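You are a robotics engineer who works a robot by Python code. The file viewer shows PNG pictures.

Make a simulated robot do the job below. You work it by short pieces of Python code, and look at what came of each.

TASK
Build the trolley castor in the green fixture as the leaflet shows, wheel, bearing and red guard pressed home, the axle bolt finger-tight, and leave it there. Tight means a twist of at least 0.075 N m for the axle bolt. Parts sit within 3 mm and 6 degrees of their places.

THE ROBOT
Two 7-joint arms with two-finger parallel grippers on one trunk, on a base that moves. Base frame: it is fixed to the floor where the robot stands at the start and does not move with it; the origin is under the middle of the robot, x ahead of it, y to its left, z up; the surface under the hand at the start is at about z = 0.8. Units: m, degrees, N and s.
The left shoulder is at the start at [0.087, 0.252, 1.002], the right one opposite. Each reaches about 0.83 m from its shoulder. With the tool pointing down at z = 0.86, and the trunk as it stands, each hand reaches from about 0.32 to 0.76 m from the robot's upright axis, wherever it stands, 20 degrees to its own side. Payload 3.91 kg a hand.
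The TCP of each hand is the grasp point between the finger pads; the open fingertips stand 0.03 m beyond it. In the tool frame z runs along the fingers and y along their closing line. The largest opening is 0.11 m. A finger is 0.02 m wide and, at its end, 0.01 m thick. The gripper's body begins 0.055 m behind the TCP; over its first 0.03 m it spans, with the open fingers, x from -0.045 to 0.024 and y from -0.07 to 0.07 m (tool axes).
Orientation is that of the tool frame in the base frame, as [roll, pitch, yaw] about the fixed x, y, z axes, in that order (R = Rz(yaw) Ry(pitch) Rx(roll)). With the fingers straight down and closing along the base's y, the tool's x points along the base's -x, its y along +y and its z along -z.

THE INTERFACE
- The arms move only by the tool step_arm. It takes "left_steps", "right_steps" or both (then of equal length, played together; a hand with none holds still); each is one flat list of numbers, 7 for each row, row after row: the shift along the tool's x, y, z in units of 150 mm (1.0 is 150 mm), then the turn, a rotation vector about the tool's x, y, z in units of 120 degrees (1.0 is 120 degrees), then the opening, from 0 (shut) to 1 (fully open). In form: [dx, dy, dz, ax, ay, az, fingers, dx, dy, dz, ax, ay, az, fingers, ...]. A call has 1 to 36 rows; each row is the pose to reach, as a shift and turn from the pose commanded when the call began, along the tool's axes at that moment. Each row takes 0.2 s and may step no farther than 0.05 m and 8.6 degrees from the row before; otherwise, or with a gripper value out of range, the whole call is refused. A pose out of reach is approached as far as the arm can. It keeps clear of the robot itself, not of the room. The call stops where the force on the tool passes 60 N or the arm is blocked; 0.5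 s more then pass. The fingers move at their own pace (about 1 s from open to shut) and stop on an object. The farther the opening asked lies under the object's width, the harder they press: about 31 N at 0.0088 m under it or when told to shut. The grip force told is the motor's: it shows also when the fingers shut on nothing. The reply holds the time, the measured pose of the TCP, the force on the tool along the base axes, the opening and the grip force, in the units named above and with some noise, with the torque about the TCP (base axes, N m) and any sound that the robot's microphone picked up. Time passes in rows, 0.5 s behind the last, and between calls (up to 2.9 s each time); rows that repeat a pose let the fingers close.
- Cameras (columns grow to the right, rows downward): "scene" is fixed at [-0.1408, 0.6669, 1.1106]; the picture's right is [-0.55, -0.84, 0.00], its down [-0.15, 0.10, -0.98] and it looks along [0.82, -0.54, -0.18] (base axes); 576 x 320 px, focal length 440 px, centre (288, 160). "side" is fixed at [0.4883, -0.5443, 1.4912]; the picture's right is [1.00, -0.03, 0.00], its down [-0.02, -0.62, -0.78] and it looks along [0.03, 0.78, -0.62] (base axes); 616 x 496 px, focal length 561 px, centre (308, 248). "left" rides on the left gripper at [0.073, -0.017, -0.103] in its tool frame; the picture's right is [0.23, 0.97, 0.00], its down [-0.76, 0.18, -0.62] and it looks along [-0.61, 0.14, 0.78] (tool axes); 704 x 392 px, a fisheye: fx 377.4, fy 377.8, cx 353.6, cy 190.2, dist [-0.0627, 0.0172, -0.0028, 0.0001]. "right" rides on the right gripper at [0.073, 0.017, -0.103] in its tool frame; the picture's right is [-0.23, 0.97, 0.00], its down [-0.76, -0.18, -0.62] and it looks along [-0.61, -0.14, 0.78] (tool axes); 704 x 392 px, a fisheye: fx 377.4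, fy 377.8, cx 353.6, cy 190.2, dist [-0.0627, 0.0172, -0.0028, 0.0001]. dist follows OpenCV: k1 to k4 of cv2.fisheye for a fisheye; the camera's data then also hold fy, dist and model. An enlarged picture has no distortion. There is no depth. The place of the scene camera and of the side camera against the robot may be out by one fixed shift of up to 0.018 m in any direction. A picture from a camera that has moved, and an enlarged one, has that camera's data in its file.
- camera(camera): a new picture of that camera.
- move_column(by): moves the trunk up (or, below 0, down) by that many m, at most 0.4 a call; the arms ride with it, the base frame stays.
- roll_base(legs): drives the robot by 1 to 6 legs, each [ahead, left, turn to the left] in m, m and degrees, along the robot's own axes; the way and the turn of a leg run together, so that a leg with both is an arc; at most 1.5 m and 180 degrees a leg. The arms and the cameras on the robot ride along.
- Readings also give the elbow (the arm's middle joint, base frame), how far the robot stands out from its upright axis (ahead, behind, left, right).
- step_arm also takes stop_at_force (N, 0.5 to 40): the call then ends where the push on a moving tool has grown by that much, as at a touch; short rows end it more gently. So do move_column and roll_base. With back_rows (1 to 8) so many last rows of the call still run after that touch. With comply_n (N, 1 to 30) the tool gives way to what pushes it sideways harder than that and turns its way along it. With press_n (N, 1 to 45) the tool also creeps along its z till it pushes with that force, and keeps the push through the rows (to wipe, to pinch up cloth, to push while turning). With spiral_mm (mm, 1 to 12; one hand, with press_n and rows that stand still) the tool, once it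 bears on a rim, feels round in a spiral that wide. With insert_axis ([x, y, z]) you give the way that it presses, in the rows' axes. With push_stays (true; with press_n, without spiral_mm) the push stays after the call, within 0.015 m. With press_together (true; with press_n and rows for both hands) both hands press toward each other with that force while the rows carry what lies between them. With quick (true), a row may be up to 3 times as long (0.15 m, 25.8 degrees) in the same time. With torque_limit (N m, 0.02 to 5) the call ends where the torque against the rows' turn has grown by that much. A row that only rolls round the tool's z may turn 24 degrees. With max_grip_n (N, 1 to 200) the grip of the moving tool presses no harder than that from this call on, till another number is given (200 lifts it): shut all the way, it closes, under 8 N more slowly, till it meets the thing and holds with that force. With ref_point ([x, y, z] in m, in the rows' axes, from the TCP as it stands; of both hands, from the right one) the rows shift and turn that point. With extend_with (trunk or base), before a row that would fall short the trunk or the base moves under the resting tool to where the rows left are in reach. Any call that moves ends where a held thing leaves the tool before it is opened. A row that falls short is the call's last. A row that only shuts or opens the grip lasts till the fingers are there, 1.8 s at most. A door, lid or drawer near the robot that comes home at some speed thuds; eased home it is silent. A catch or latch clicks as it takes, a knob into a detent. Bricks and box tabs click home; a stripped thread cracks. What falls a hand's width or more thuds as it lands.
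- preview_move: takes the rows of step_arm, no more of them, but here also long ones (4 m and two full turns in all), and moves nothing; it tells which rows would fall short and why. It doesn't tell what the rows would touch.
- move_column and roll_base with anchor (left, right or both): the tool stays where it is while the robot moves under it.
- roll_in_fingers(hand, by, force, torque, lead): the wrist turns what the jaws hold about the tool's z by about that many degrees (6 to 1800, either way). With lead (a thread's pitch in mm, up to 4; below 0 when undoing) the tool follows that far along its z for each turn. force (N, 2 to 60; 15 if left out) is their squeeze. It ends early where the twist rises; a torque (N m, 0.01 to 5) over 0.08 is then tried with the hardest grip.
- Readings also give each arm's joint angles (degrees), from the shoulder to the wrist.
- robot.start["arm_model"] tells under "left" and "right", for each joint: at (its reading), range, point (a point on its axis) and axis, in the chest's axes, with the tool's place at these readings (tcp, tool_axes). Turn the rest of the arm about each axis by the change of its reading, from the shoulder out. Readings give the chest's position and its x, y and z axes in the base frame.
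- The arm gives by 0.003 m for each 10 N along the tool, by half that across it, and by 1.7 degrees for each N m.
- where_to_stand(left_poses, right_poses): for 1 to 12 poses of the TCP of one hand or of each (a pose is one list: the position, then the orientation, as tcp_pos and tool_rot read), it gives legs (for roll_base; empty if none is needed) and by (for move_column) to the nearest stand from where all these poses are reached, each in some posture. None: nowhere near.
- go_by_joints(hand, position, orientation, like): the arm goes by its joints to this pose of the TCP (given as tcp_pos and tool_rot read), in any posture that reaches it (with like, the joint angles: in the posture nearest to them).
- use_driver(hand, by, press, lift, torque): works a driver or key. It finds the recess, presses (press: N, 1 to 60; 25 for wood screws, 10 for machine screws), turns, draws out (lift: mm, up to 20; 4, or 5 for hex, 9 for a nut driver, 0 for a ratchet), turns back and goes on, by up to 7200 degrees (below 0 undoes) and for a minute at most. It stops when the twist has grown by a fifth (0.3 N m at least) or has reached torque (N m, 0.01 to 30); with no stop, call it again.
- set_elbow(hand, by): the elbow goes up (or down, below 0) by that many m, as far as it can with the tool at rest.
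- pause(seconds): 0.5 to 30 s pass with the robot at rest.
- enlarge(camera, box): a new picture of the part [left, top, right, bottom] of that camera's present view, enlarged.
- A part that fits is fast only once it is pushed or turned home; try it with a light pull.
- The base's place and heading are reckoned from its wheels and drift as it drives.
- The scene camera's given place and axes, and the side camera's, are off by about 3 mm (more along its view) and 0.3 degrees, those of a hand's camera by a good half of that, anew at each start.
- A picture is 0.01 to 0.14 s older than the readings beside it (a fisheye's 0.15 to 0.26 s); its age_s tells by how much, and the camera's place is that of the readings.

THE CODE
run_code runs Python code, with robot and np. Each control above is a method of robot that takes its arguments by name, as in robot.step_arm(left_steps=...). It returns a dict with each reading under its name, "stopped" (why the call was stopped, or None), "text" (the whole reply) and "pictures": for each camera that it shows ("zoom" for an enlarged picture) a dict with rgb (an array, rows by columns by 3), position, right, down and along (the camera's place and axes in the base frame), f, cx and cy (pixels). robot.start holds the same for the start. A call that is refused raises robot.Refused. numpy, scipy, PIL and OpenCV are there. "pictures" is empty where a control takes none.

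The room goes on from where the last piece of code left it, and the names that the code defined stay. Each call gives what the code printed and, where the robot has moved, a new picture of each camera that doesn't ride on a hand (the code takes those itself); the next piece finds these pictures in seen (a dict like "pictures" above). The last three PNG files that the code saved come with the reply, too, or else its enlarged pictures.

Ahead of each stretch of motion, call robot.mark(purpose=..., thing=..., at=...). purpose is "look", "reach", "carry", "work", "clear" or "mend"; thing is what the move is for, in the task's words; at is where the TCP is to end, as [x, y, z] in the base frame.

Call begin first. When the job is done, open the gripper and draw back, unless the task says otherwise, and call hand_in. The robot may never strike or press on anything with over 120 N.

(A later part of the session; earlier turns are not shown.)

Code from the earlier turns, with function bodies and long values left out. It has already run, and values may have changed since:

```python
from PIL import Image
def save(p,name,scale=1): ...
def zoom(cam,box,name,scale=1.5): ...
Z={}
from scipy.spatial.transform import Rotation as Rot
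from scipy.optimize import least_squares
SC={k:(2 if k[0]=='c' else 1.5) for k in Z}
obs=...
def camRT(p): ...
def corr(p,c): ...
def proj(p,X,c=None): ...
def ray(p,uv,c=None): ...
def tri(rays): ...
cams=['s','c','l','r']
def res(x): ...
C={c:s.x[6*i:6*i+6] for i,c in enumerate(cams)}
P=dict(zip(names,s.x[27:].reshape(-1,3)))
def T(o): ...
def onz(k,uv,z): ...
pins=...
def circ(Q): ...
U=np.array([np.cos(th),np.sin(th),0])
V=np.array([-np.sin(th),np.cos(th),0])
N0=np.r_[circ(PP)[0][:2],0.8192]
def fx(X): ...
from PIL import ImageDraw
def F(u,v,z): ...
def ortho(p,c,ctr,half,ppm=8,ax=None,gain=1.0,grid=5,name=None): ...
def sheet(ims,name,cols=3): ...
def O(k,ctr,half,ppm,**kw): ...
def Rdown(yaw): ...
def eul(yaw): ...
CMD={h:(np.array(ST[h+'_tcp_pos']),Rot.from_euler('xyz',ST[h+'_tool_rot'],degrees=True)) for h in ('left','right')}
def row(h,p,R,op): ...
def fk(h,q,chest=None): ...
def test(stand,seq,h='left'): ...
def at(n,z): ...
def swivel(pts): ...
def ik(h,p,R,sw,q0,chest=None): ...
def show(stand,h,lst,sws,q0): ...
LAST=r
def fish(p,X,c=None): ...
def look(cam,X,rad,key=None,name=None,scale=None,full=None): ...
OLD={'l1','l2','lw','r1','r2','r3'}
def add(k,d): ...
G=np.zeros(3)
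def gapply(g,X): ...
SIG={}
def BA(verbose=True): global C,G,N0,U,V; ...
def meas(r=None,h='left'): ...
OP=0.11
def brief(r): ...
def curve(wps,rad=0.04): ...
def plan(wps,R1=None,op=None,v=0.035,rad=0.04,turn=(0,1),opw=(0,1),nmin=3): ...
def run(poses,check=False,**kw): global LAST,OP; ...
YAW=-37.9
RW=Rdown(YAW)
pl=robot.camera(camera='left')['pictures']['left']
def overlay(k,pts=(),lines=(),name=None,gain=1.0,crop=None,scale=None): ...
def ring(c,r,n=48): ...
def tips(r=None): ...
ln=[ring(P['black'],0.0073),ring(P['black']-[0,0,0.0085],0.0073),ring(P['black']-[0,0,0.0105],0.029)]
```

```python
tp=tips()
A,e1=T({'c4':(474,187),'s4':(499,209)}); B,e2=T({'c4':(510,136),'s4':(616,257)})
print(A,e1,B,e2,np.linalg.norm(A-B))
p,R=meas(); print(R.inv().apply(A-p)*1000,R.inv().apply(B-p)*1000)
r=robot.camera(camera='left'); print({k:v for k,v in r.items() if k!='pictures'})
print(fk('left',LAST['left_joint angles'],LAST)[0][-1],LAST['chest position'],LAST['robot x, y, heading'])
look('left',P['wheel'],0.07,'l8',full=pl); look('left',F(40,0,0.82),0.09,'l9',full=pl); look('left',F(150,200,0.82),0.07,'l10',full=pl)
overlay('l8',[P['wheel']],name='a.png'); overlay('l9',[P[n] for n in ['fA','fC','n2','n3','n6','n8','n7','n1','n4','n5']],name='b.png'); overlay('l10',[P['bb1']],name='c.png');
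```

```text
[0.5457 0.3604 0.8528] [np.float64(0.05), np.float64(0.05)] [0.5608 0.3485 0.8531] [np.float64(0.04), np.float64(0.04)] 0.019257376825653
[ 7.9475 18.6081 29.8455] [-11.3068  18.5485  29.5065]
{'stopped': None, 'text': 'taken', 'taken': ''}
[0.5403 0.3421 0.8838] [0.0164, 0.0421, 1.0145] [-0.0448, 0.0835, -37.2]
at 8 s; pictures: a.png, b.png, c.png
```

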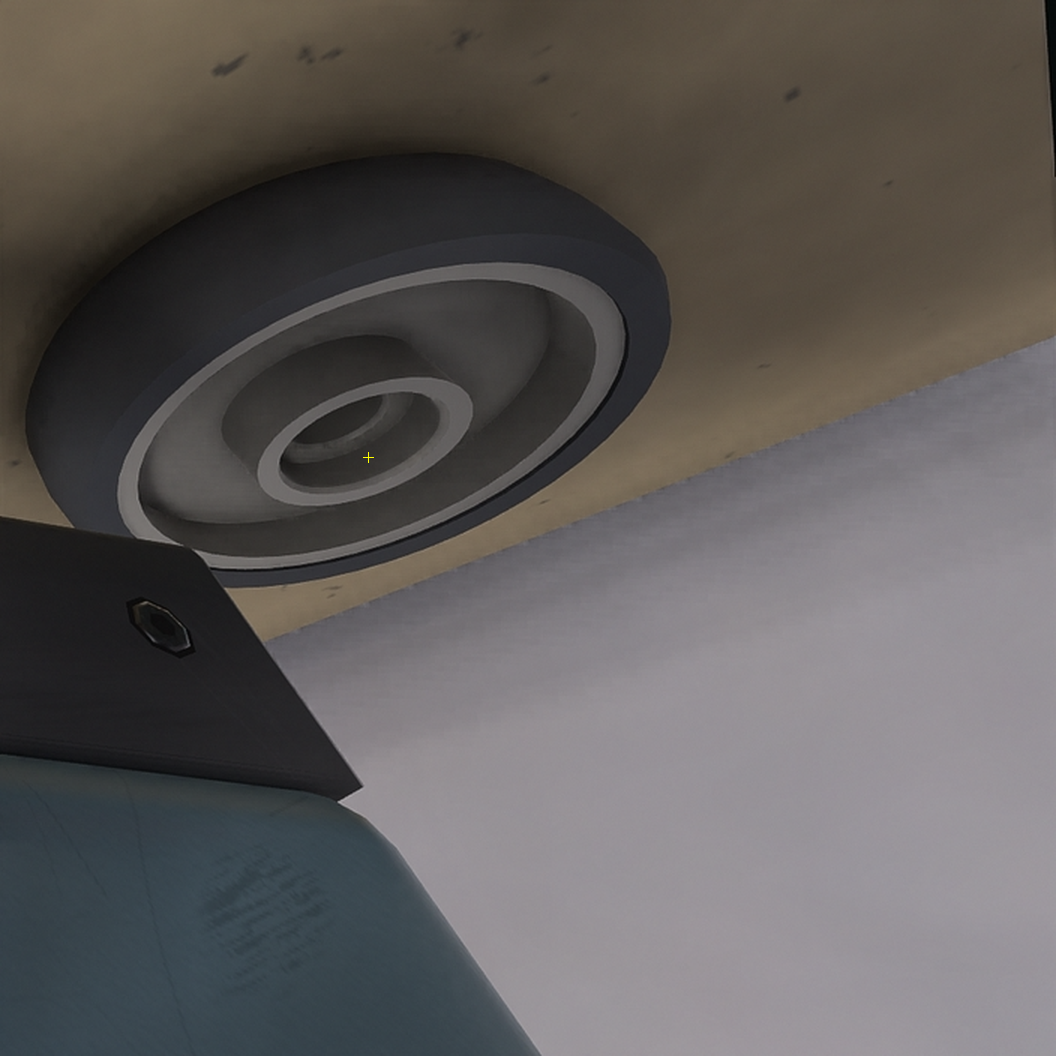

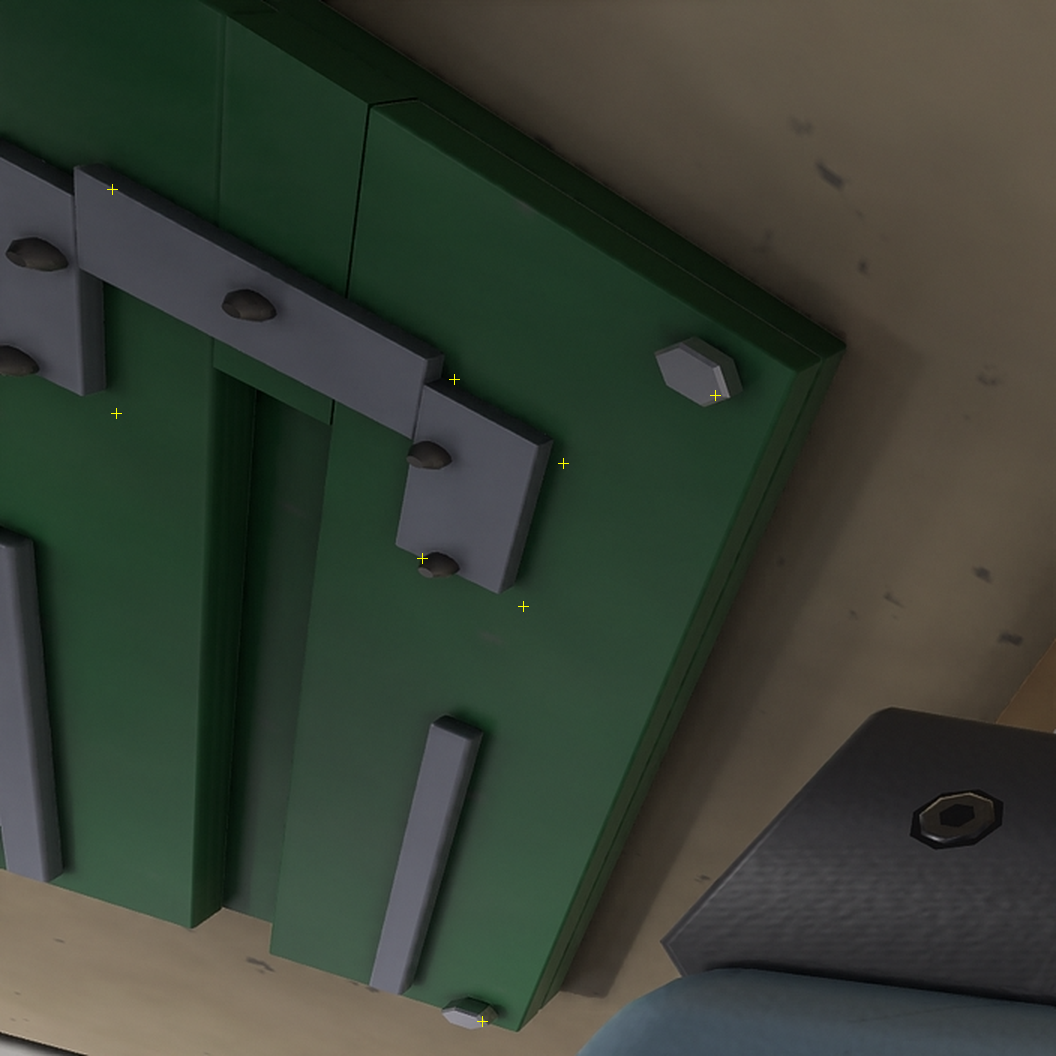

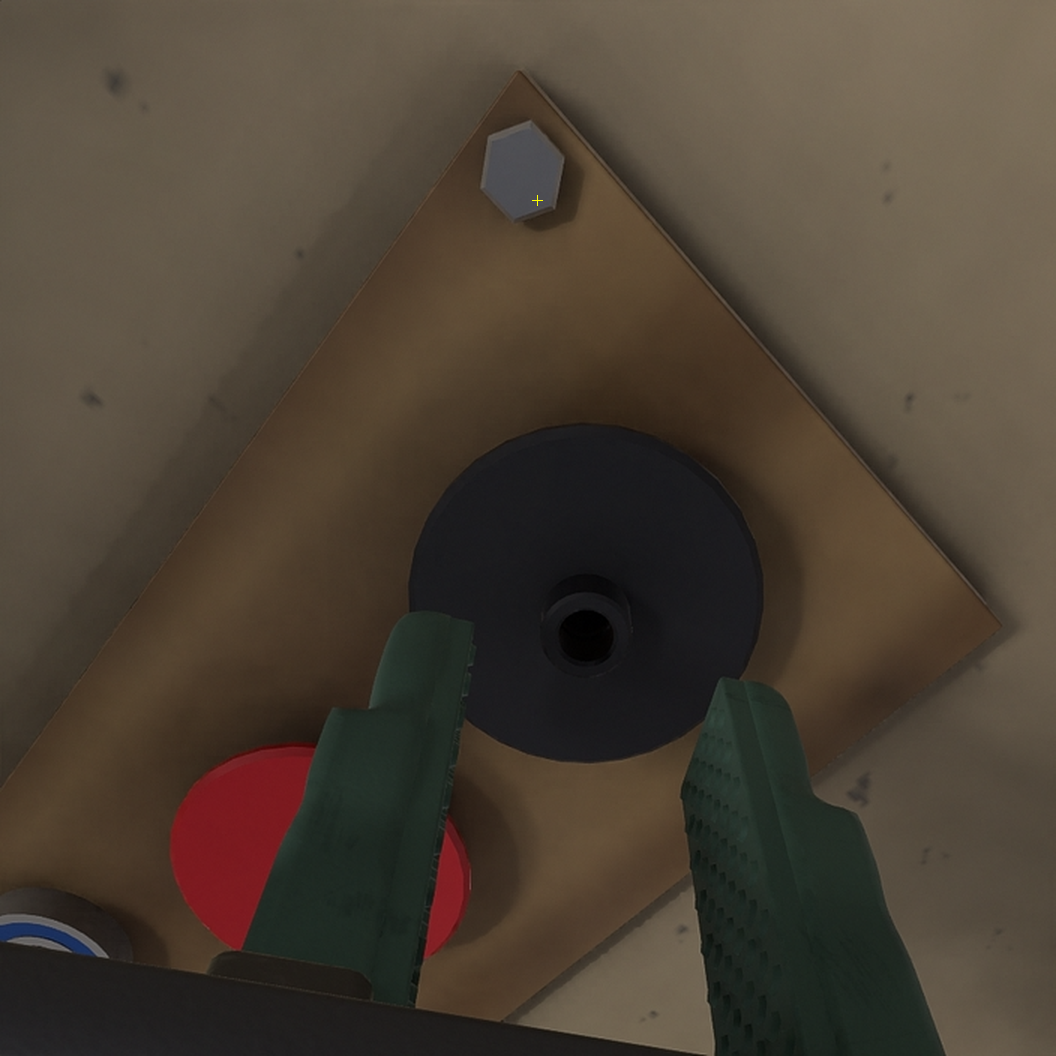

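```python
RCT=camRT({'right':[0.2274,0.9738,0],'down':[-0.7609,0.1777,-0.6238],'along':[-0.6077,0.1419,0.7816],'position':[0,0,0]})[0]; PCT=np.array([0.073,-0.017,-0.103])
def toolof(p):
    R,t=camRT(p); Rt=R@RCT.T; return t-Rt@PCT,Rot.from_matrix(Rt)
for k in ['l1','l3','l6']: a,b=toolof(Z[k]); print(k,a,b.as_euler('xyz',degrees=True))
add('l6',{'black':(501,541)}); add('l7',{'fA':(98,129)}); add('l8',{'wheel':(360,443)}); add('l10',{'bb1':(523.5,170)})
add('l9',{'fA':(691,375),'fC':(467,1015),'n2':(540,446),'n3':(499,592),'n6':(396,544),'n8':(428,361),'n7':(74,168),'n5':(83,395)})
# (key of hand picture giving the tool pose, opening, picture, sx, sy, uv)
TOB=[('l6',0.033,'c4',1,1,(474,187)),('l6',0.033,'s4',1,1,(499,209)),('l6',0.033,'c4',-1,1,(510,136)),('l6',0.033,'s4',-1,1,(616,257)),('l6',0.033,'c4',1,-1,(758,195)),
('l6',0.033,'l6',1,1,(724,609)),('l6',0.033,'l6',-1,1,(659,798)),('l6',0.033,'l6',1,-1,(315,518)),
('l1',0.11,'cf',1,1,(221,516)),('l1',0.11,'cf',1,-1,(938,492)),('l1',0.11,'l1',1,-1,(492,703))]
TOB=[t for t in TOB if t[2]!='cf']
FP=np.array([0.0096,0.0005])
def BA(verbose=True,free=0.0002):
    global C,G,N0,U,V,FP
    names=list(obs); keys=sorted({k for o in obs.values() for k in o}|{t[2] for t in TOB})
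    pid=lambda k:tuple(np.round(Z[k]['position'],3)); poses=sorted({pid(k) for k in keys if k[0] in 'lr'}); npz=len(poses)
    def res(x):
        Cc={c:x[6*i:6*i+6] for i,c in enumerate(cams)}; g=x[24:27]; fp=x[27:29]; D=x[29:29+3*npz].reshape(-1,3); Q=x[29+3*npz:].reshape(-1,3); r=[]
        Qo=gapply(g,Q)
        for k in keys:
            idx=[i for i,n in enumerate(names) if k in obs[n]]
            if not idx: continue
            uv=np.array([obs[names[i]][k] for i in idx])/SC[k]; d=D[poses.index(pid(k))] if k[0] in 'lr' else 0
            r+=list(((proj(Z[k],(Qo if k in OLD else Q)[idx]-d,Cc[k[0]])-uv)/SIG.get(k,0.6)).ravel())
        for c in 'sc': r+=list(Cc[c][:3]/0.02)+list(Cc[c][3:]/np.radians(1))
        for c in 'lr': r+=list(Cc[c][:3]/0.002)+list(Cc[c][3:]/np.radians(0.2))
        zz=np.array([Q[names.index(n),2] for n in ('fA','fB','fC','fD')]); r+=list((zz-zz.mean())/0.0001)+list(D.ravel()/free)
        for hk,o,k,sx,sy,uv in TOB:
            p,R=toolof(Z[hk]); X=p+R.apply([sx*fp[0],sy*(o/2+fp[1]),0.03])+(D[poses.index(pid(hk))] if k[0] in 'sc' else 0)
            r+=list((proj(Z[k],X,Cc[k[0]])[0]-np.array(uv)/SC[k])/(1.5 if k[0]=='l' else 0.8))
        return np.array(r)
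    s=least_squares(res,np.r_[np.concatenate([C[c] for c in cams]),G,FP,np.zeros(3*npz),np.concatenate([P[n] for n in names])],x_scale=0.001,loss='soft_l1')
    C={c:s.x[6*i:6*i+6] for i,c in enumerate(cams)}; G=s.x[24:27]; FP=s.x[27:29]; D=s.x[29:29+3*npz].reshape(-1,3); P.update(dict(zip(names,s.x[29+3*npz:].reshape(-1,3))))
    N0=np.r_[circ([P[n] for n in pins])[0][:2],np.mean([P['n%d'%i][2] for i in range(1,9)])]; P['nest']=N0
    d=P['fA']+P['fB']-P['fC']-P['fD']; d[2]=0; V=d/np.linalg.norm(d); U=np.array([V[1],-V[0],0])
    print('cost',s.cost,len(s.fun),'G',G[:2],np.degrees(G[2]),'nest',N0,'ang',np.degrees(np.arctan2(U[1],U[0])),'FP',FP*1000)
    for a,b in zip(poses,D): print(np.array(a),b*1000)
    print('tips',np.round(s.fun[-2*len(TOB):],1))
    for c in cams: print(c,C[c][:3]*1000,np.degrees(C[c][3:]))
    for n in names:
        if verbose or n in ('black','red','bear','spacer','bolt','wheel','fh_top'): print(n,P[n],fx(P[n]),' '.join('%s:%.1f,%.1f'%(k,*(proj(Z[k],(gapply(G,P[n]) if k in OLD else P[n])-(D[poses.index(pid(k))] if k[0] in 'lr' else 0),C[k[0]])[0]-np.array(v)/SC[k])) for k,v in obs[n].items()))
BA(False)
```

```text
l1 [0.4679 0.3796 1.0961] [-179.9613   -0.0383  179.9559]
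l3 [0.4645 0.3865 1.0962] [-179.9429    0.0043 -179.2276]
l6 [0.5387 0.3415 0.883 ] [-179.7043   -0.2933  142.177 ]
cost 93.9399284452291 333 G [-0.001  -0.0009] -0.6228167555798492 nest [0.434  0.1106 0.8191] ang 22.183085074251856 FP [9.6256 1.0409]
[ 0.183 -0.195  1.247] [-0.1453 -0.023   0.0686]
[ 0.346 -0.089  1.248] [ 0.0887  0.0886 -0.0709]
[0.392 0.369 1.199] [-0.0899 -0.0557 -0.2621]
[0.395 0.363 1.199] [-0.0887 -0.0886  0.1086]
[0.471 0.373 0.986] [2.7011 0.0825 0.0708]
tips [-0.  -1.1  0.5 -0.7  0.   0.9  1.   0.5 -0.1 -1.4 -0.3 -0.7 -0.5 -2.4 -0.5 -0.1  0.3 -0.1]
s [6.1763 1.3751 3.2923] [-0.1447 -0.7633 -0.2125]
c [ 1.548  11.4501 -2.8639] [ 0.0466 -0.763  -0.1894]
l [-0.5926  0.4289 -2.0145] [-0.0597  0.1938 -0.1549]
r [-0.8407  0.0869  0.3427] [ 0.1247 -0.0602 -0.1196]
black [0.5394 0.3429 0.8338] [185.3 175.4  14.7] s1:-0.2,0.2 c1:0.2,-0.1 l1:0.5,0.2 r1:-0.0,0.1 l3:-0.2,0.2 l6:0.0,-0.1
red [0.5677 0.2733 0.8255] [185.3 100.2   6.4] s1:-0.2,0.1 c1:0.4,0.2 l1:0.1,0.0 r1:0.4,0.3 l3:0.1,0.5
bear [0.5673 0.2013 0.8206] [157.7  33.7   1.4] s1:-0.3,-0.2 s2:-0.5,-0.1 c1:0.7,0.3 c2:0.3,0.4 l1:0.3,0.4 l2:-0.1,1.5 r1:-0.3,0.5 l3:-0.1,0.6 l5:0.4,0.4
spacer [0.6038 0.1497 0.8269] [172.1 -27.9   7.7] s2:-0.5,0.2 c2:-0.1,0.3 l1:-0.1,0.2 l2:0.0,0.6 r1:-0.1,-0.2 r2:0.6,-0.4 l3:-0.3,0.2 l5:-0.2,0.7 r4:-0.0,0.4
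bolt [0.649  0.1546 0.865 ] [215.8 -40.4  45.8] s2:0.1,-0.3 c2:0.1,0.7 l3:-0.3,0.1
wheel [0.712  0.4922 0.833 ] [401.5 248.4  13.9] cw:-1.1,-0.4 sw:-0.0,0.1 lw:-0.2,-0.7 r1:-2.1,-0.1 l4:-0.3,-0.3 l8:2.3,0.4
fh_top [0.6555 0.0593 0.8692] [ 185.7 -131.1   50.1] s3:0.4,0.6 c2:0.3,-0.3 l2:-0.0,0.1 r3:0.8,-0.4 l5:0.4,-0.9 r4:0.1,0.6
at 8 s; pictures: none, as the robot has not moved
```

```python
CMD['left']=(np.array([0.5414,0.3416,0.883]),Rot.from_euler('xyz',[-179.72,-0.25,142.15],degrees=True))
def hold(op,n=1): return [(CMD['left'][0],CMD['left'][1],op)]*n
g=at('black',0.8570)
ps=plan([g],RW,v=0.015); ps+=[(g,RW,0.0)]
r=run(ps)
assert 0.010<r['left_opening']<0.017
tgt=at('nest',0.8570+(0.8191-0.8213)+0.012)
robot.mark(purpose='carry',thing='black guard',at=list(at('nest',0.855)))
run(plan([at('black',0.905),at('nest',0.905),tgt],RW,rad=0.04),check=True)
def three(X,rad,tag,rl=None):
    look('scene',X,rad,'c'+tag); look('side',X,rad,'s'+tag); look('left',X,rl or rad,'l'+tag)
    a,b=toolof(Z['l'+tag]); print('tool by camera data',a,b.as_euler('xyz',degrees=True))
three(at('nest',0.83),0.05,'11',0.06)
pp=[P['n%d'%i] for i in range(1,9)]+[P[n] for n in pins]
top=meas()[0]-[0,0,0.857-0.8338]; ln=[ring(top,0.0073),ring(top-[0,0,0.0105],0.029)]
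for k,n in zip('csl','abc'): overlay(k+'11',pp,ln,n+'.png',1.6)
```

```text
t 9.8 pos [0.5383, 0.3417, 0.8561] rot [179.6, 0.3, 142.3] F [-0.3, 0.0, 1.3] M [0.01, 0.01, -0.03] open 0.0133 grip 31.4 q [81.6, 118.2, -54.2, 119.7, 104.3, -76.5, 5.6] stopped None
  >> left joints allow a turn about the tool's z of: [180.0, -190.0]
  err mm [-1.1 -1.2 -0.9] deg [ 0.13 -0.48  0.2 ]
t 13.0 pos [0.4341, 0.1115, 0.8645] rot [179.6, 0.3, 142.3] F [0.4, -0.1, -0.5] M [-0.05, 0.0, -0.01] open 0.0133 grip 30.6 q [96.3, 70.4, -45.6, 138.6, 95.8, -108.2, 64.7] stopped None
  >> left joints allow a turn about the tool's z of: [230.0, -100.0]
  err mm [ 0.1  0.9 -2.3] deg [ 0.13 -0.48  0.2 ]
tool by camera data [0.4331 0.1119 0.8643] [179.6585   0.1494 142.2359]
at 13 s; pictures: scene, side, a.png, b.png, c.png
```

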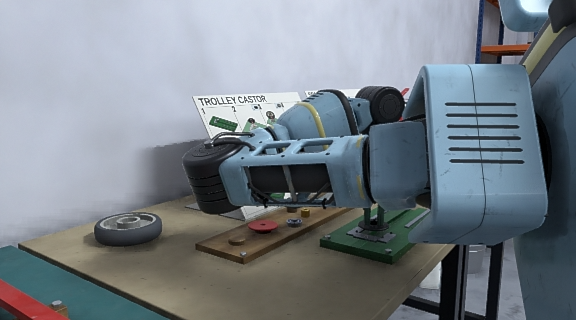

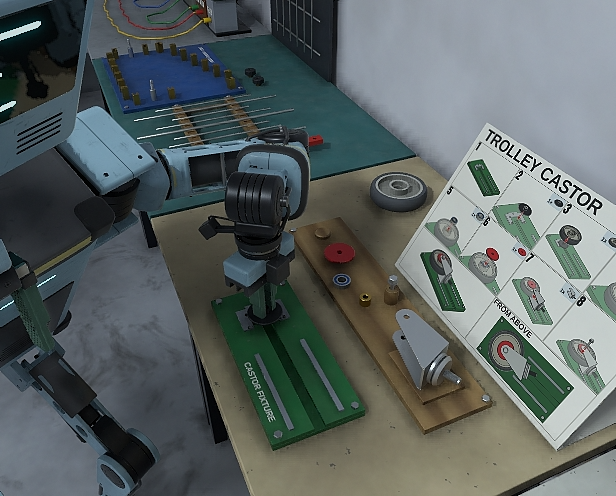

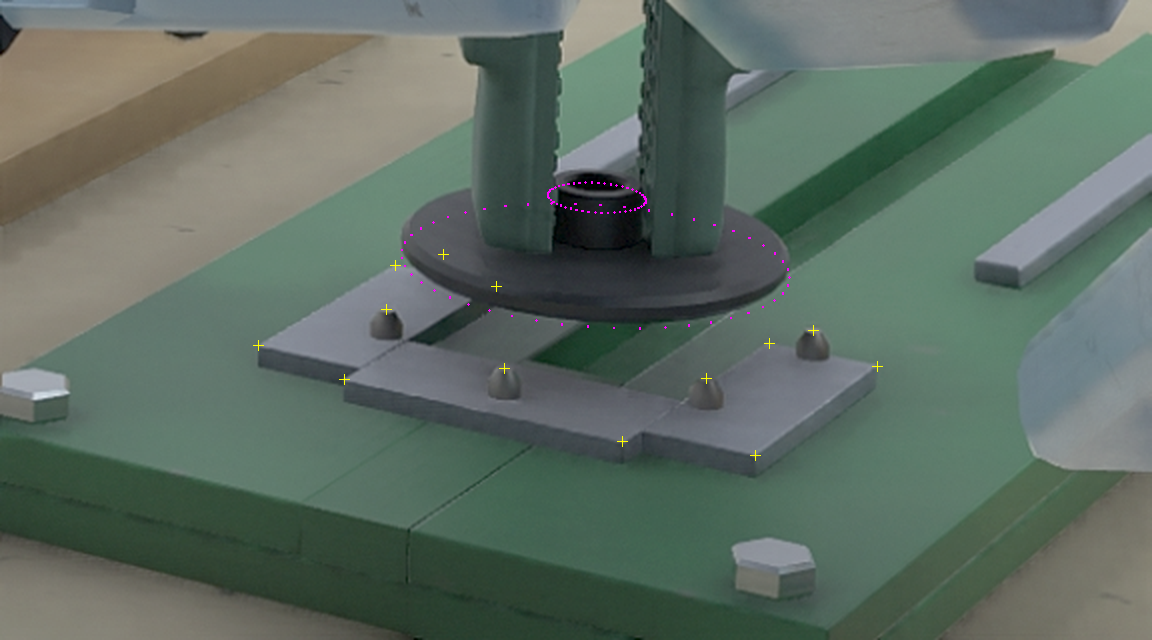

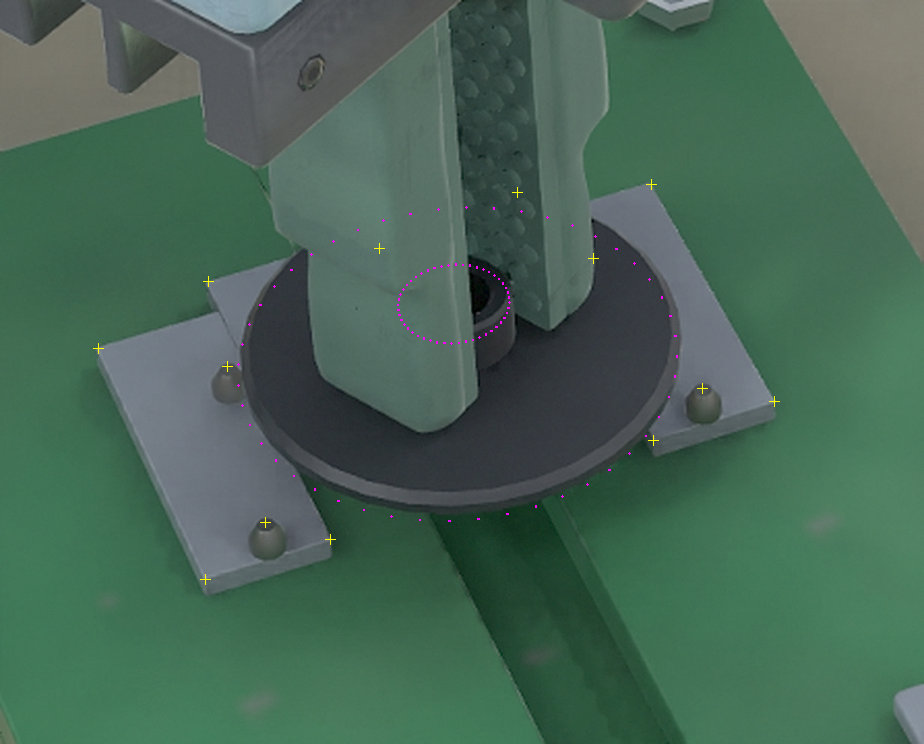

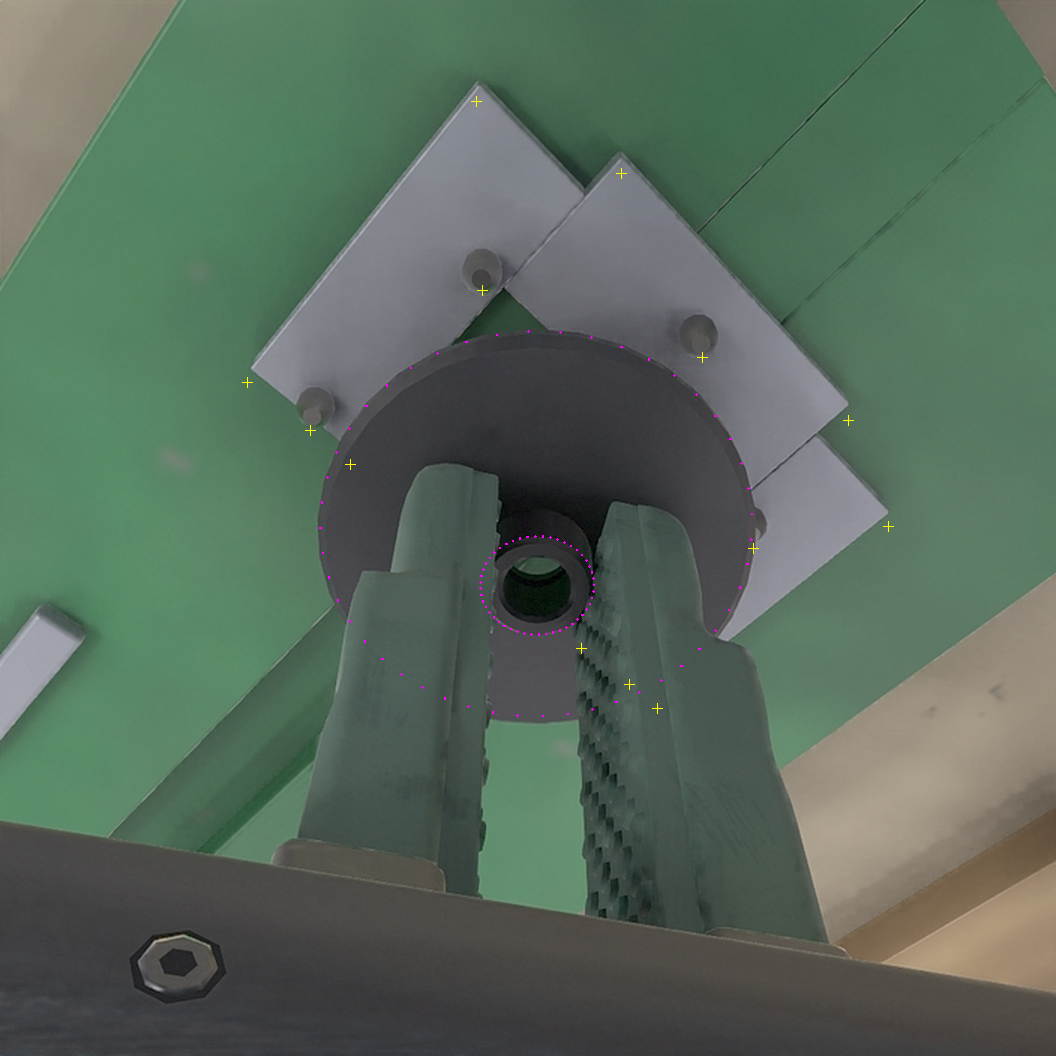

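```python
def pnp(k,d,apply=()):
    # true pose of a hand picture from known marks; stored so that C['l'] still applies
    X=np.array([P[n] if isinstance(n,str) else n for n in d]); uv=np.array(list(d.values()))/SC[k]
    f=lambda c:np.r_[(proj(Z[k],X,C['l']+c)-uv).ravel()/0.7,c[:3]/0.002,c[3:]/np.radians(0.1)]
    s=least_squares(f,np.zeros(6),x_scale=0.001,loss='soft_l1'); R0,t0=camRT(Z[k])
    print('pnp',k,'shift',R0@s.x[:3]*1000,'deg',np.degrees(s.x[3:]),'res',np.round(s.fun[:-6]*0.7,1))
    R,t=corr(Z[k],s.x)
    for kk in (k,)+tuple(apply): Z[kk].update(position=t,right=R[:,0],down=R[:,1],along=R[:,2])
    a,b=toolof(Z[k]); print('true tool',a,b.as_euler('xyz',degrees=True)); return a,b
pnp('l11',{'n1':(478,88),'n7':(621,158),'n8':(847,404),'n2':(887,513),'n4':(252,369),'p1':(481,278),'p0':(700,343),'p3':(312,416)})
from scipy.ndimage import map_coordinates,gaussian_filter
def edges(k,c,r,arc=(0,360),w=0.0012,n=90,thr=2.0,sign=0):
    # strongest radial edge near a level circle; returns pixel points
    p=Z[k]; im=[gaussian_filter(p['rgb'][...,j].astype(float),0.8) for j in range(3)]; out=[]
    for a in np.radians(np.linspace(arc[0],arc[1],n,endpoint=False)):
        rr=np.linspace(r-w,r+w,41); X=np.array(c)+rr[:,None]*np.array([np.cos(a),np.sin(a),0]); uv=proj(p,X,C[k[0]])
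        if uv.min()<2 or uv[:,0].max()>im[0].shape[1]-2 or uv[:,1].max()>im[0].shape[0]-2: continue
        pr=np.array([map_coordinates(i,[uv[:,1]-.5,uv[:,0]-.5],order=3,prefilter=False) for i in im]); gr=np.gradient(pr,axis=1)/np.linalg.norm(uv[1]-uv[0])
        g=np.linalg.norm(gr,axis=0) if sign==0 else sign*gr.sum(0)/1.7
        j=g.argmax()
        if 1<j<39 and g[j]>thr: out.append(uv[j])
    return np.array(out).reshape(-1,2)
def fitc(spec,c0,fixz=False,it=3,w=0.0012,freer=True):
    # spec: (picture, radius, dz, arc, sign); concentric level circles
    c=np.array(c0,float); rs=sorted({(s[1],s[2]) for s in spec}); dr=np.zeros(len(rs))
    for i in range(it):
        E=[edges(s[0],c+[0,0,s[2]],s[1]+dr[rs.index((s[1],s[2]))],s[3],w if i==0 else min(w,0.0007),sign=s[4]) for s in spec]
        def f(x):
            r=[]
            for s,e in zip(spec,E):
                p=Z[s[0]]; R,t=corr(p,C[s[0][0]]); d=np.c_[(e[:,0]-p['cx'])/p['f'],(e[:,1]-p['cy'])/p['f'],np.ones(len(e))]@R.T
                X=t+d*((x[2]+s[2]-t[2])/d[:,2])[:,None]; r+=list((np.linalg.norm(X[:,:2]-x[:2],axis=1)-s[1]-x[3+rs.index((s[1],s[2]))])/0.0001)
            return np.r_[r,(x[2]-c0[2])/(1e-6 if fixz else 0.01),x[3:]/(0.0005 if freer else 1e-6)]
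        s_=least_squares(f,np.r_[c,dr],x_scale=0.001,loss='soft_l1'); c=s_.x[:3]; dr=s_.x[3:]
    print('circle',c,'fx',fx(c),'radii',[round(1000*(a[0]+b),2) for a,b in zip(rs,dr)],'n',[len(e) for e in E],'mad mm',round(0.1*np.median(np.abs(s_.fun)),3)); return c
X,e=T({'c11':(597,185.5),'l11':(538,591)}); print(X,fx(X),e)
c=fitc([('l11',0.029,-0.0105,(0,360),1),('s11',0.029,-0.0105,(160,200),1),('s11',0.029,-0.0105,(-20,20),1),('c11',0.029,-0.0105,(35,55),1),('c11',0.029,-0.0105,(215,235),1)],X,fixz=True)
print(LAST['left_elbow'],CMD['left'][0])
```

```text
pnp l11 shift [ 0.939  -0.3654  2.291 ] deg [-0.0047 -0.0578  0.05  ] res [-0.6 -0.4  0.   1.  -0.4  1.2 -0.3 -0.4 -1.2 -0.1  1.3 -1.3  1.3  0.3  0.3  0. ]
true tool [0.434  0.1114 0.8666] [179.6708   0.1568 142.1607]
[0.4358 0.1104 0.8427] [ 1.6 -0.8 23.6] [np.float64(0.37), np.float64(0.37)]
circle [0.4347 0.1111 0.8427] fx [ 0.9  0.3 23.6] radii [np.float64(29.0)] n [49, 68, 90, 89, 55] mad mm 0.171
[0.4668, 0.4044, 0.9571] [0.434  0.1106 0.8668]
at 13 s; pictures: none, as the robot has not moved
```

```python
CMD['left']=(np.array([0.4341,0.1112,0.8667]),Rot.from_euler('xyz',[179.75,0.18,142.17],degrees=True))
g=np.array([0.4335,0.1105,0.8546])
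r=run(plan([g+[0,0,0.006],g],RW,v=0.004,rad=0.003))
three(at('nest',0.825),0.05,'12',0.06)
ln=[ring(N0+[0,0,0.0125],0.0073),ring(N0+[0,0,0.002],0.029)]
for k,n in zip('csl','abc'): overlay(k+'12',[],ln if k!='l' else [],n+'.png',1.6)
```

```text
t 14.1 pos [0.4325, 0.1107, 0.8539] rot [179.6, 0.3, 142.2] F [-0.2, 0.0, -0.1] M [-0.03, 0.0, 0.02] open 0.0133 grip 31.1 q [94.6, 70.6, -46.3, 139.0, 93.8, -106.9, 64.5] stopped None
  >> left joints allow a turn about the tool's z of: [230.0, -100.0]
  err mm [-1.   0.2 -0.7] deg [ 0.13 -0.48  0.1 ]
tool by camera data [0.4334 0.1116 0.8538] [179.5865   0.1308 142.2327]
at 14 s; pictures: scene, side, a.png, b.png, c.png
```

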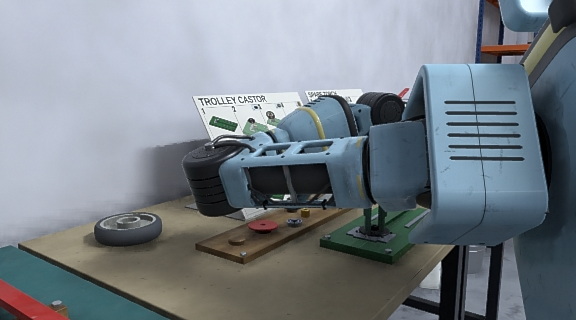

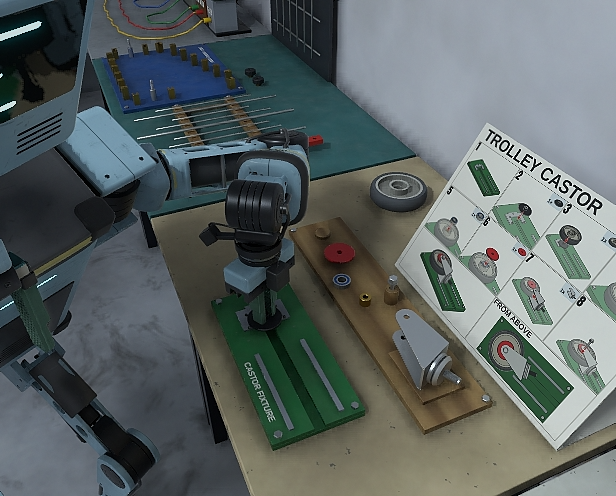

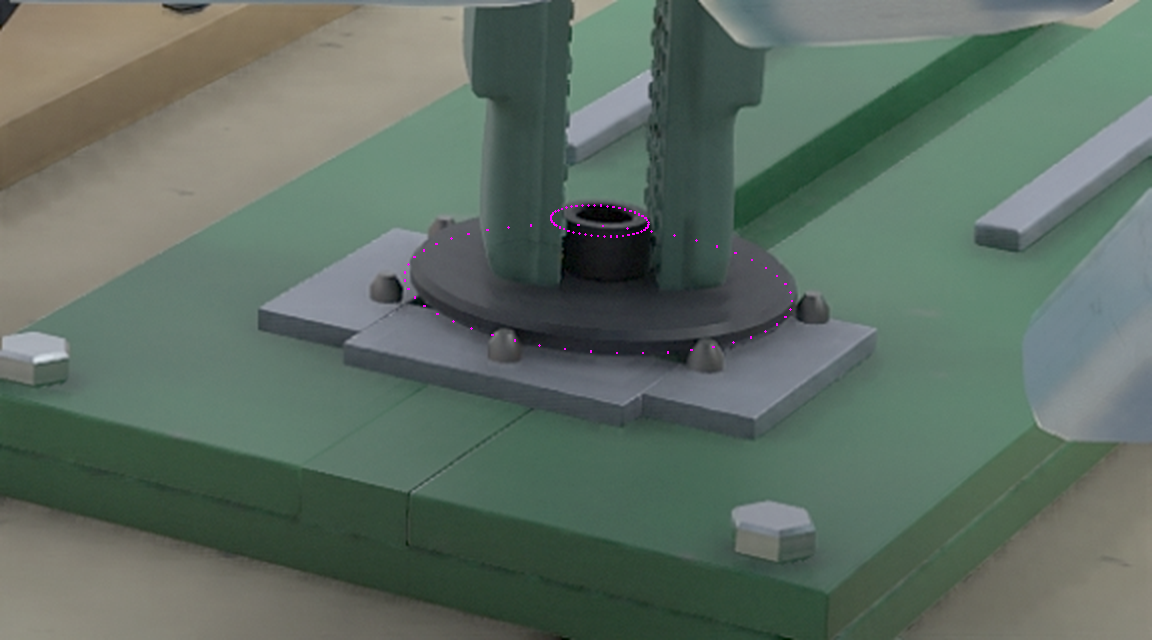

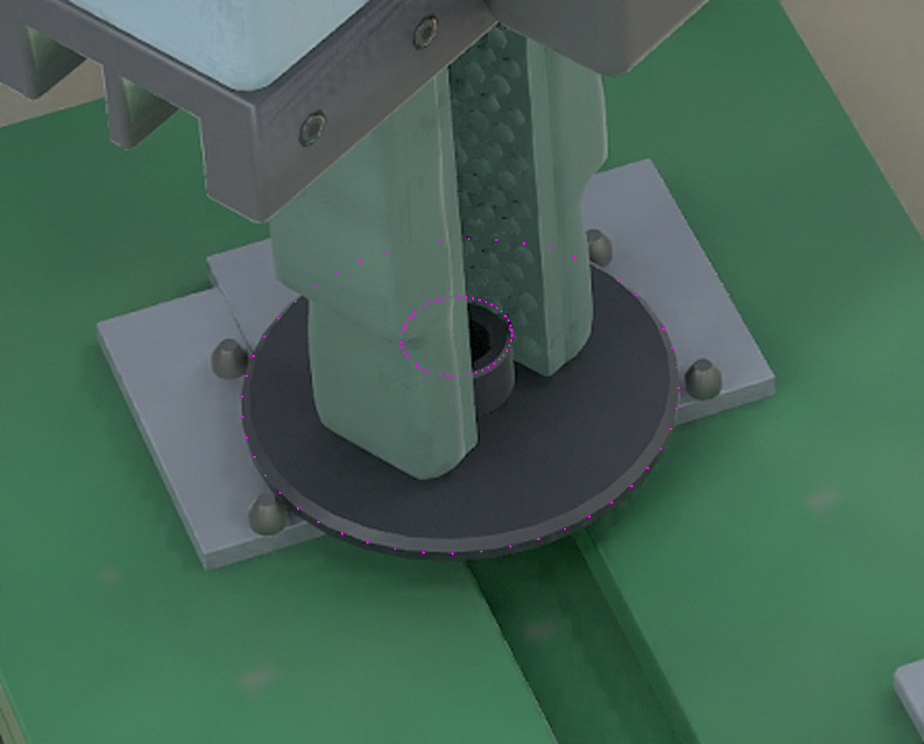

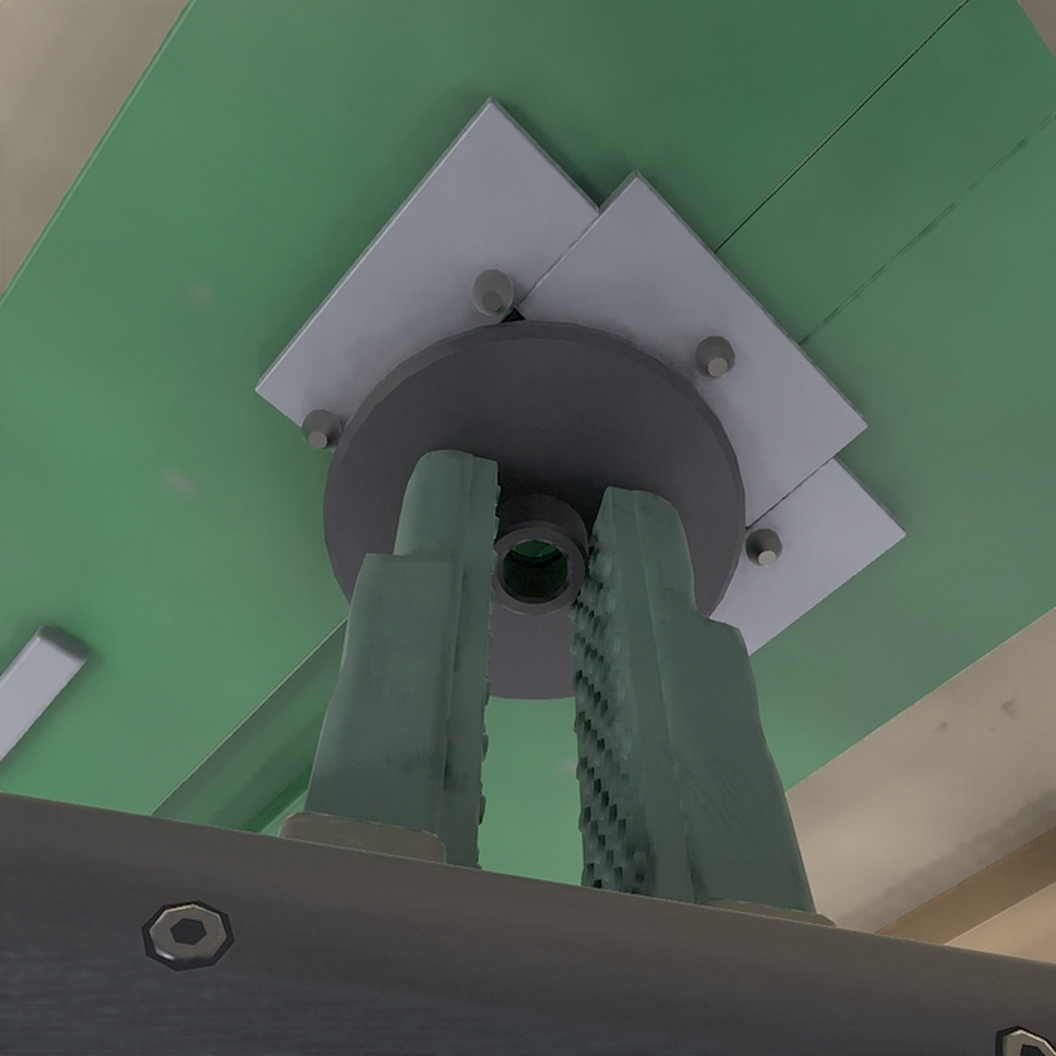

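```python
pnp('l12',{'n1':(490,102),'n7':(637,178),'n8':(867,425),'n2':(905,534),'n4':(256,389),'p1':(491,299),'p0':(718,367),'p3':(317,439),'p2':(767,558)})
robot.mark(purpose='clear',thing='black guard',at=list(at('nest',0.875)))
p0=CMD['left'][0]
run([(p0-[0,0,0.0004],RW,0.024),(p0+[0,0,0.002],RW,0.028),(p0+[0,0,0.008],RW,0.03)][:1])
robot.mark(purpose='reach',thing='wheel',at=list(at('wheel',0.852)))
run(plan([at('nest',0.915),at('wheel',0.915),at('wheel',0.876)],RW,0.057,rad=0.04,v=0.04,opw=(0,0.5)),check=True)
print(LAST['left_elbow'])
three(at('wheel',0.835),0.06,'13',0.065)
ln=[ring(P['wheel'],0.0215)]
for k,n in zip('csl','abc'): overlay(k+'13',tips(),ln,n+'.png',1.4)
```

```text
pnp l12 shift [ 0.2394 -1.8035  0.8175] deg [-0.0208 -0.0387 -0.0148] res [-0.8  0.8  0.3 -0.4 -1.   1.8 -0.4  0.3 -1.7  0.8  1.9 -1.2  0.8 -0.9  0.3 -0.1  0.4 -0.3]
true tool [0.4336 0.1097 0.8546] [179.6202   0.1599 142.2199]
t 14.7 pos [0.4326, 0.1109, 0.8535] rot [180.0, 0.3, 142.3] F [-0.7, 0.3, 2.0] M [0.04, 0.01, -0.01] open 0.0242 grip 0.1 q [94.3, 71.0, -46.2, 138.9, 93.9, -106.3, 64.1] stopped None
  >> left joints allow a turn about the tool's z of: [230.0, -100.0]
  err mm [-0.9  0.4 -0.7] deg [-0.18 -0.24  0.2 ]
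t 19.3 pos [0.7112, 0.4916, 0.8741] rot [180.0, 0.0, 142.0] F [0.1, 0.7, -0.5] M [-0.04, 0.03, 0.03] open 0.0574 grip 0.2 q [94.3, 89.3, -44.5, 56.3, 81.6, -101.5, -34.8] stopped None
  >> left joints allow a turn about the tool's z of: [130.0, -200.0]
  err mm [-0.8 -0.6 -1.9] deg [-0.   0.  -0.1]
[0.4053, 0.4783, 1.0065]
tool by camera data [0.7115 0.4926 0.8757] [-179.9609   -0.0606  142.0197]
at 19 s; pictures: scene, side, a.png, b.png, c.png
```

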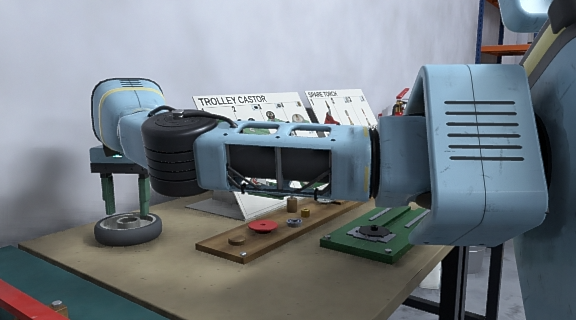

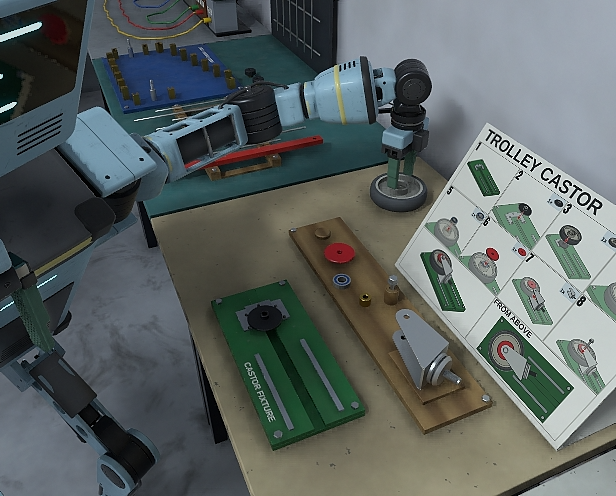

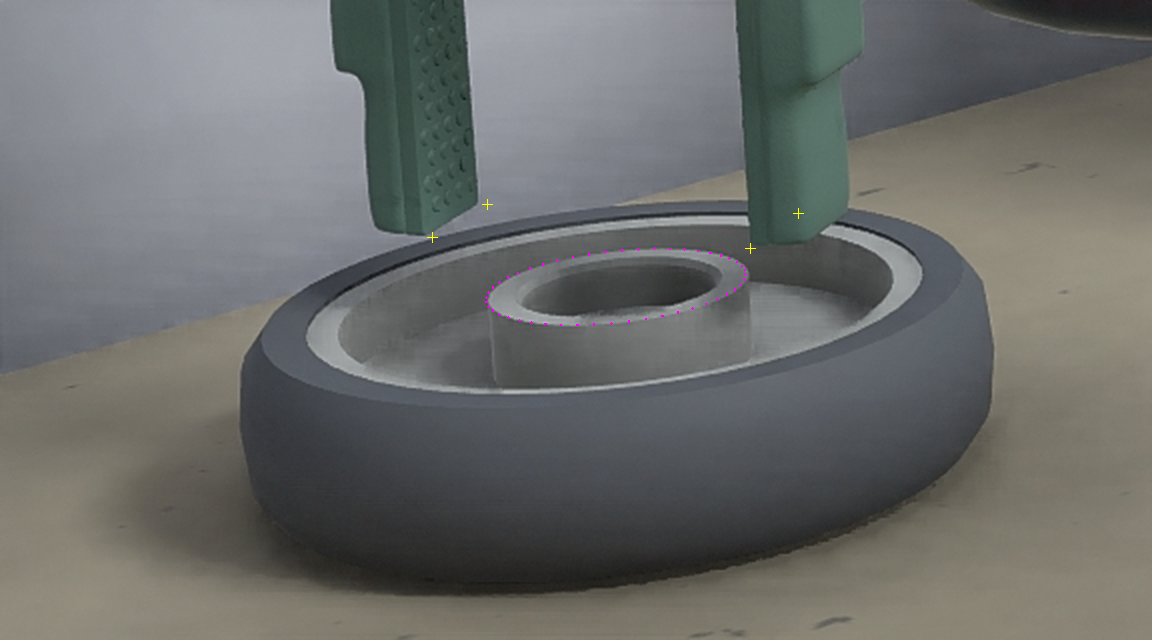

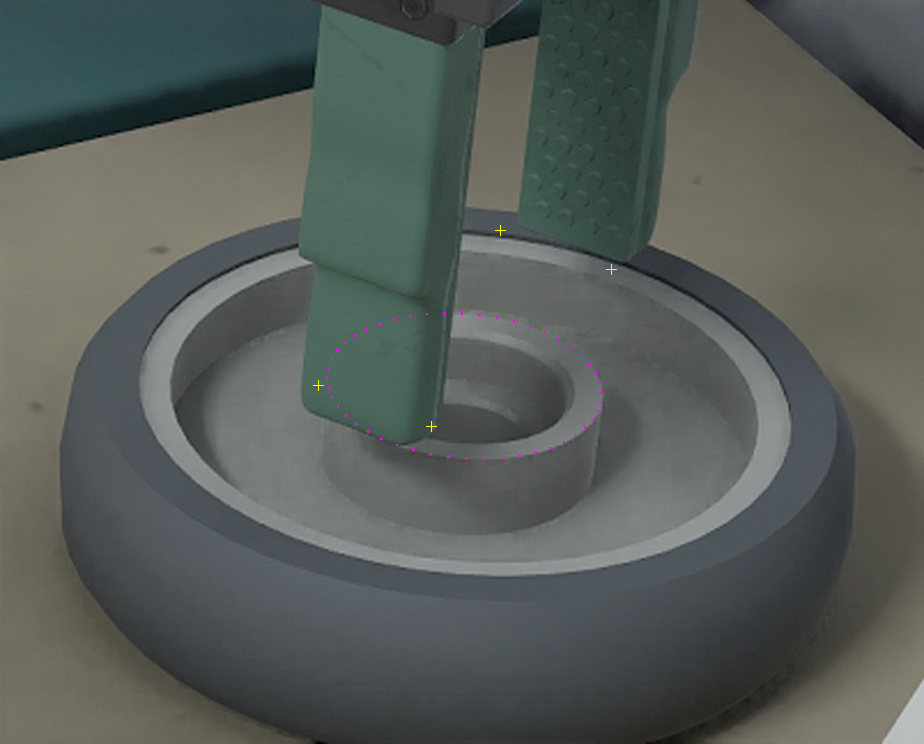

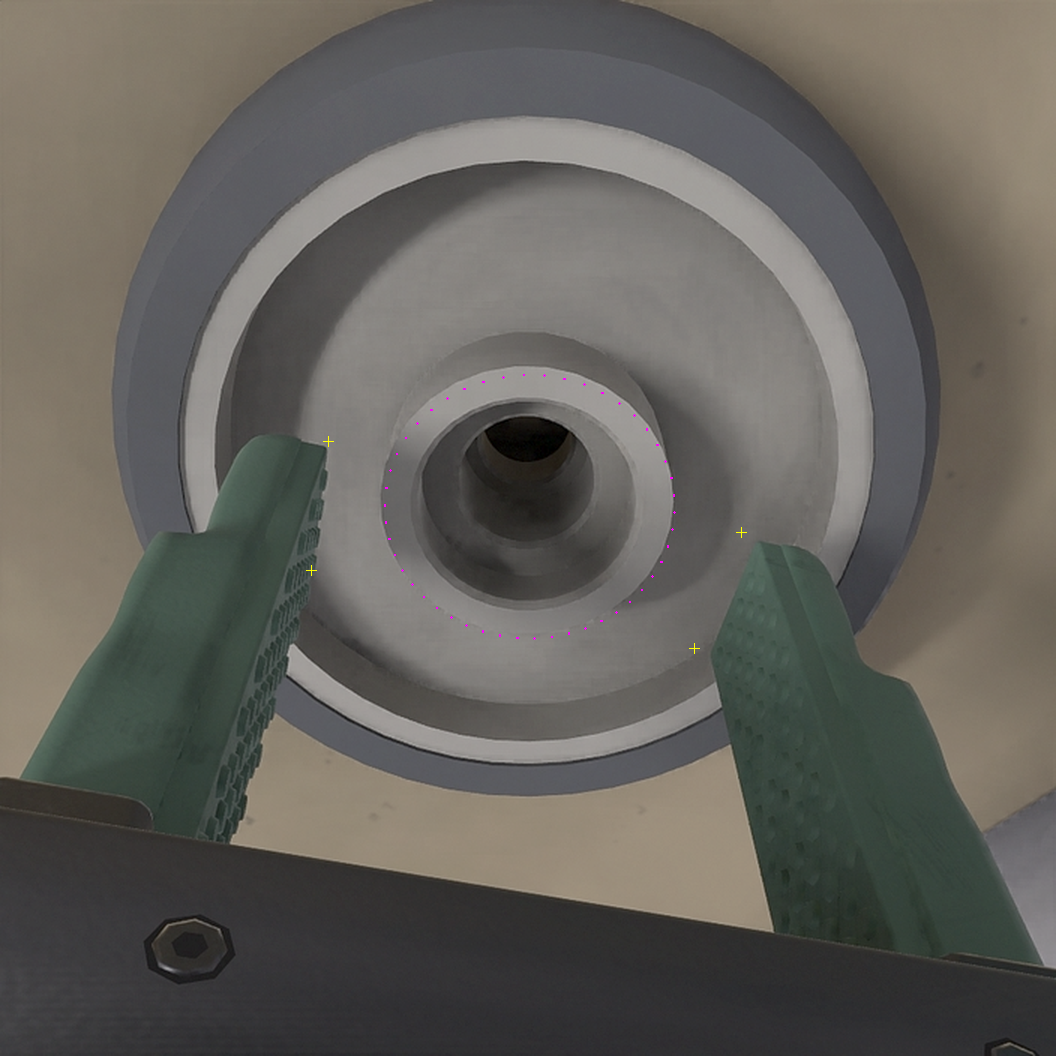

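```python
def tool_from_corner(X,sx,sy,o=None):
    o=LAST['left_opening'] if o is None else o
    return X-meas()[1].apply([sx*FP[0],sy*(o/2+FP[1]),0.03])
for o,sx in (({'c13':(423,235),'s13':(517,224)},1),({'c13':(478,202),'s13':(627,263)},-1)):
    X,e=T(o); print(tool_from_corner(X,sx,1),e)
wc=fitc([('s13',0.0215,0,(-100,80),-1),('c13',0.0215,0,(0,360),-1)],P['wheel'])
wl=fitc([('l13',0.0215,0,(0,360),-1)],P['wheel']+[-0.001,0,0],fixz=True,w=0.002)
a,b=toolof(Z['l13']); print('hub in tool',b.inv().apply(wl-a)*1000)
look('scene',at('nest',0.825),0.04,'c14'); look('side',at('nest',0.825),0.04,'s14')
ln=[ring(N0+[0,0,0.0125],0.0073),ring(N0+[0,0,0.002],0.029)]
overlay('c14',[],ln,'a.png',1.8); overlay('s14',[],ln,'b.png',1.8)
overlay('s13',[],[ring(wc-[0,0,0.014],0.0215)],'c.png',1.4);
```

```text
[0.7129 0.4922 0.8743] [np.float64(0.22), np.float64(0.22)]
[0.7134 0.4918 0.8742] [np.float64(0.21), np.float64(0.21)]
circle [0.7119 0.492  0.8329] fx [401.3 248.3  13.8] radii [np.float64(21.59)] n [77, 88] mad mm 0.187
circle [0.7108 0.4922 0.833 ] fx [400.4 248.9  13.9] radii [np.float64(21.62)] n [66] mad mm 0.035
hub in tool [ 0.2586 -0.6609 42.7404]
at 19 s; pictures: a.png, b.png, c.png
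```

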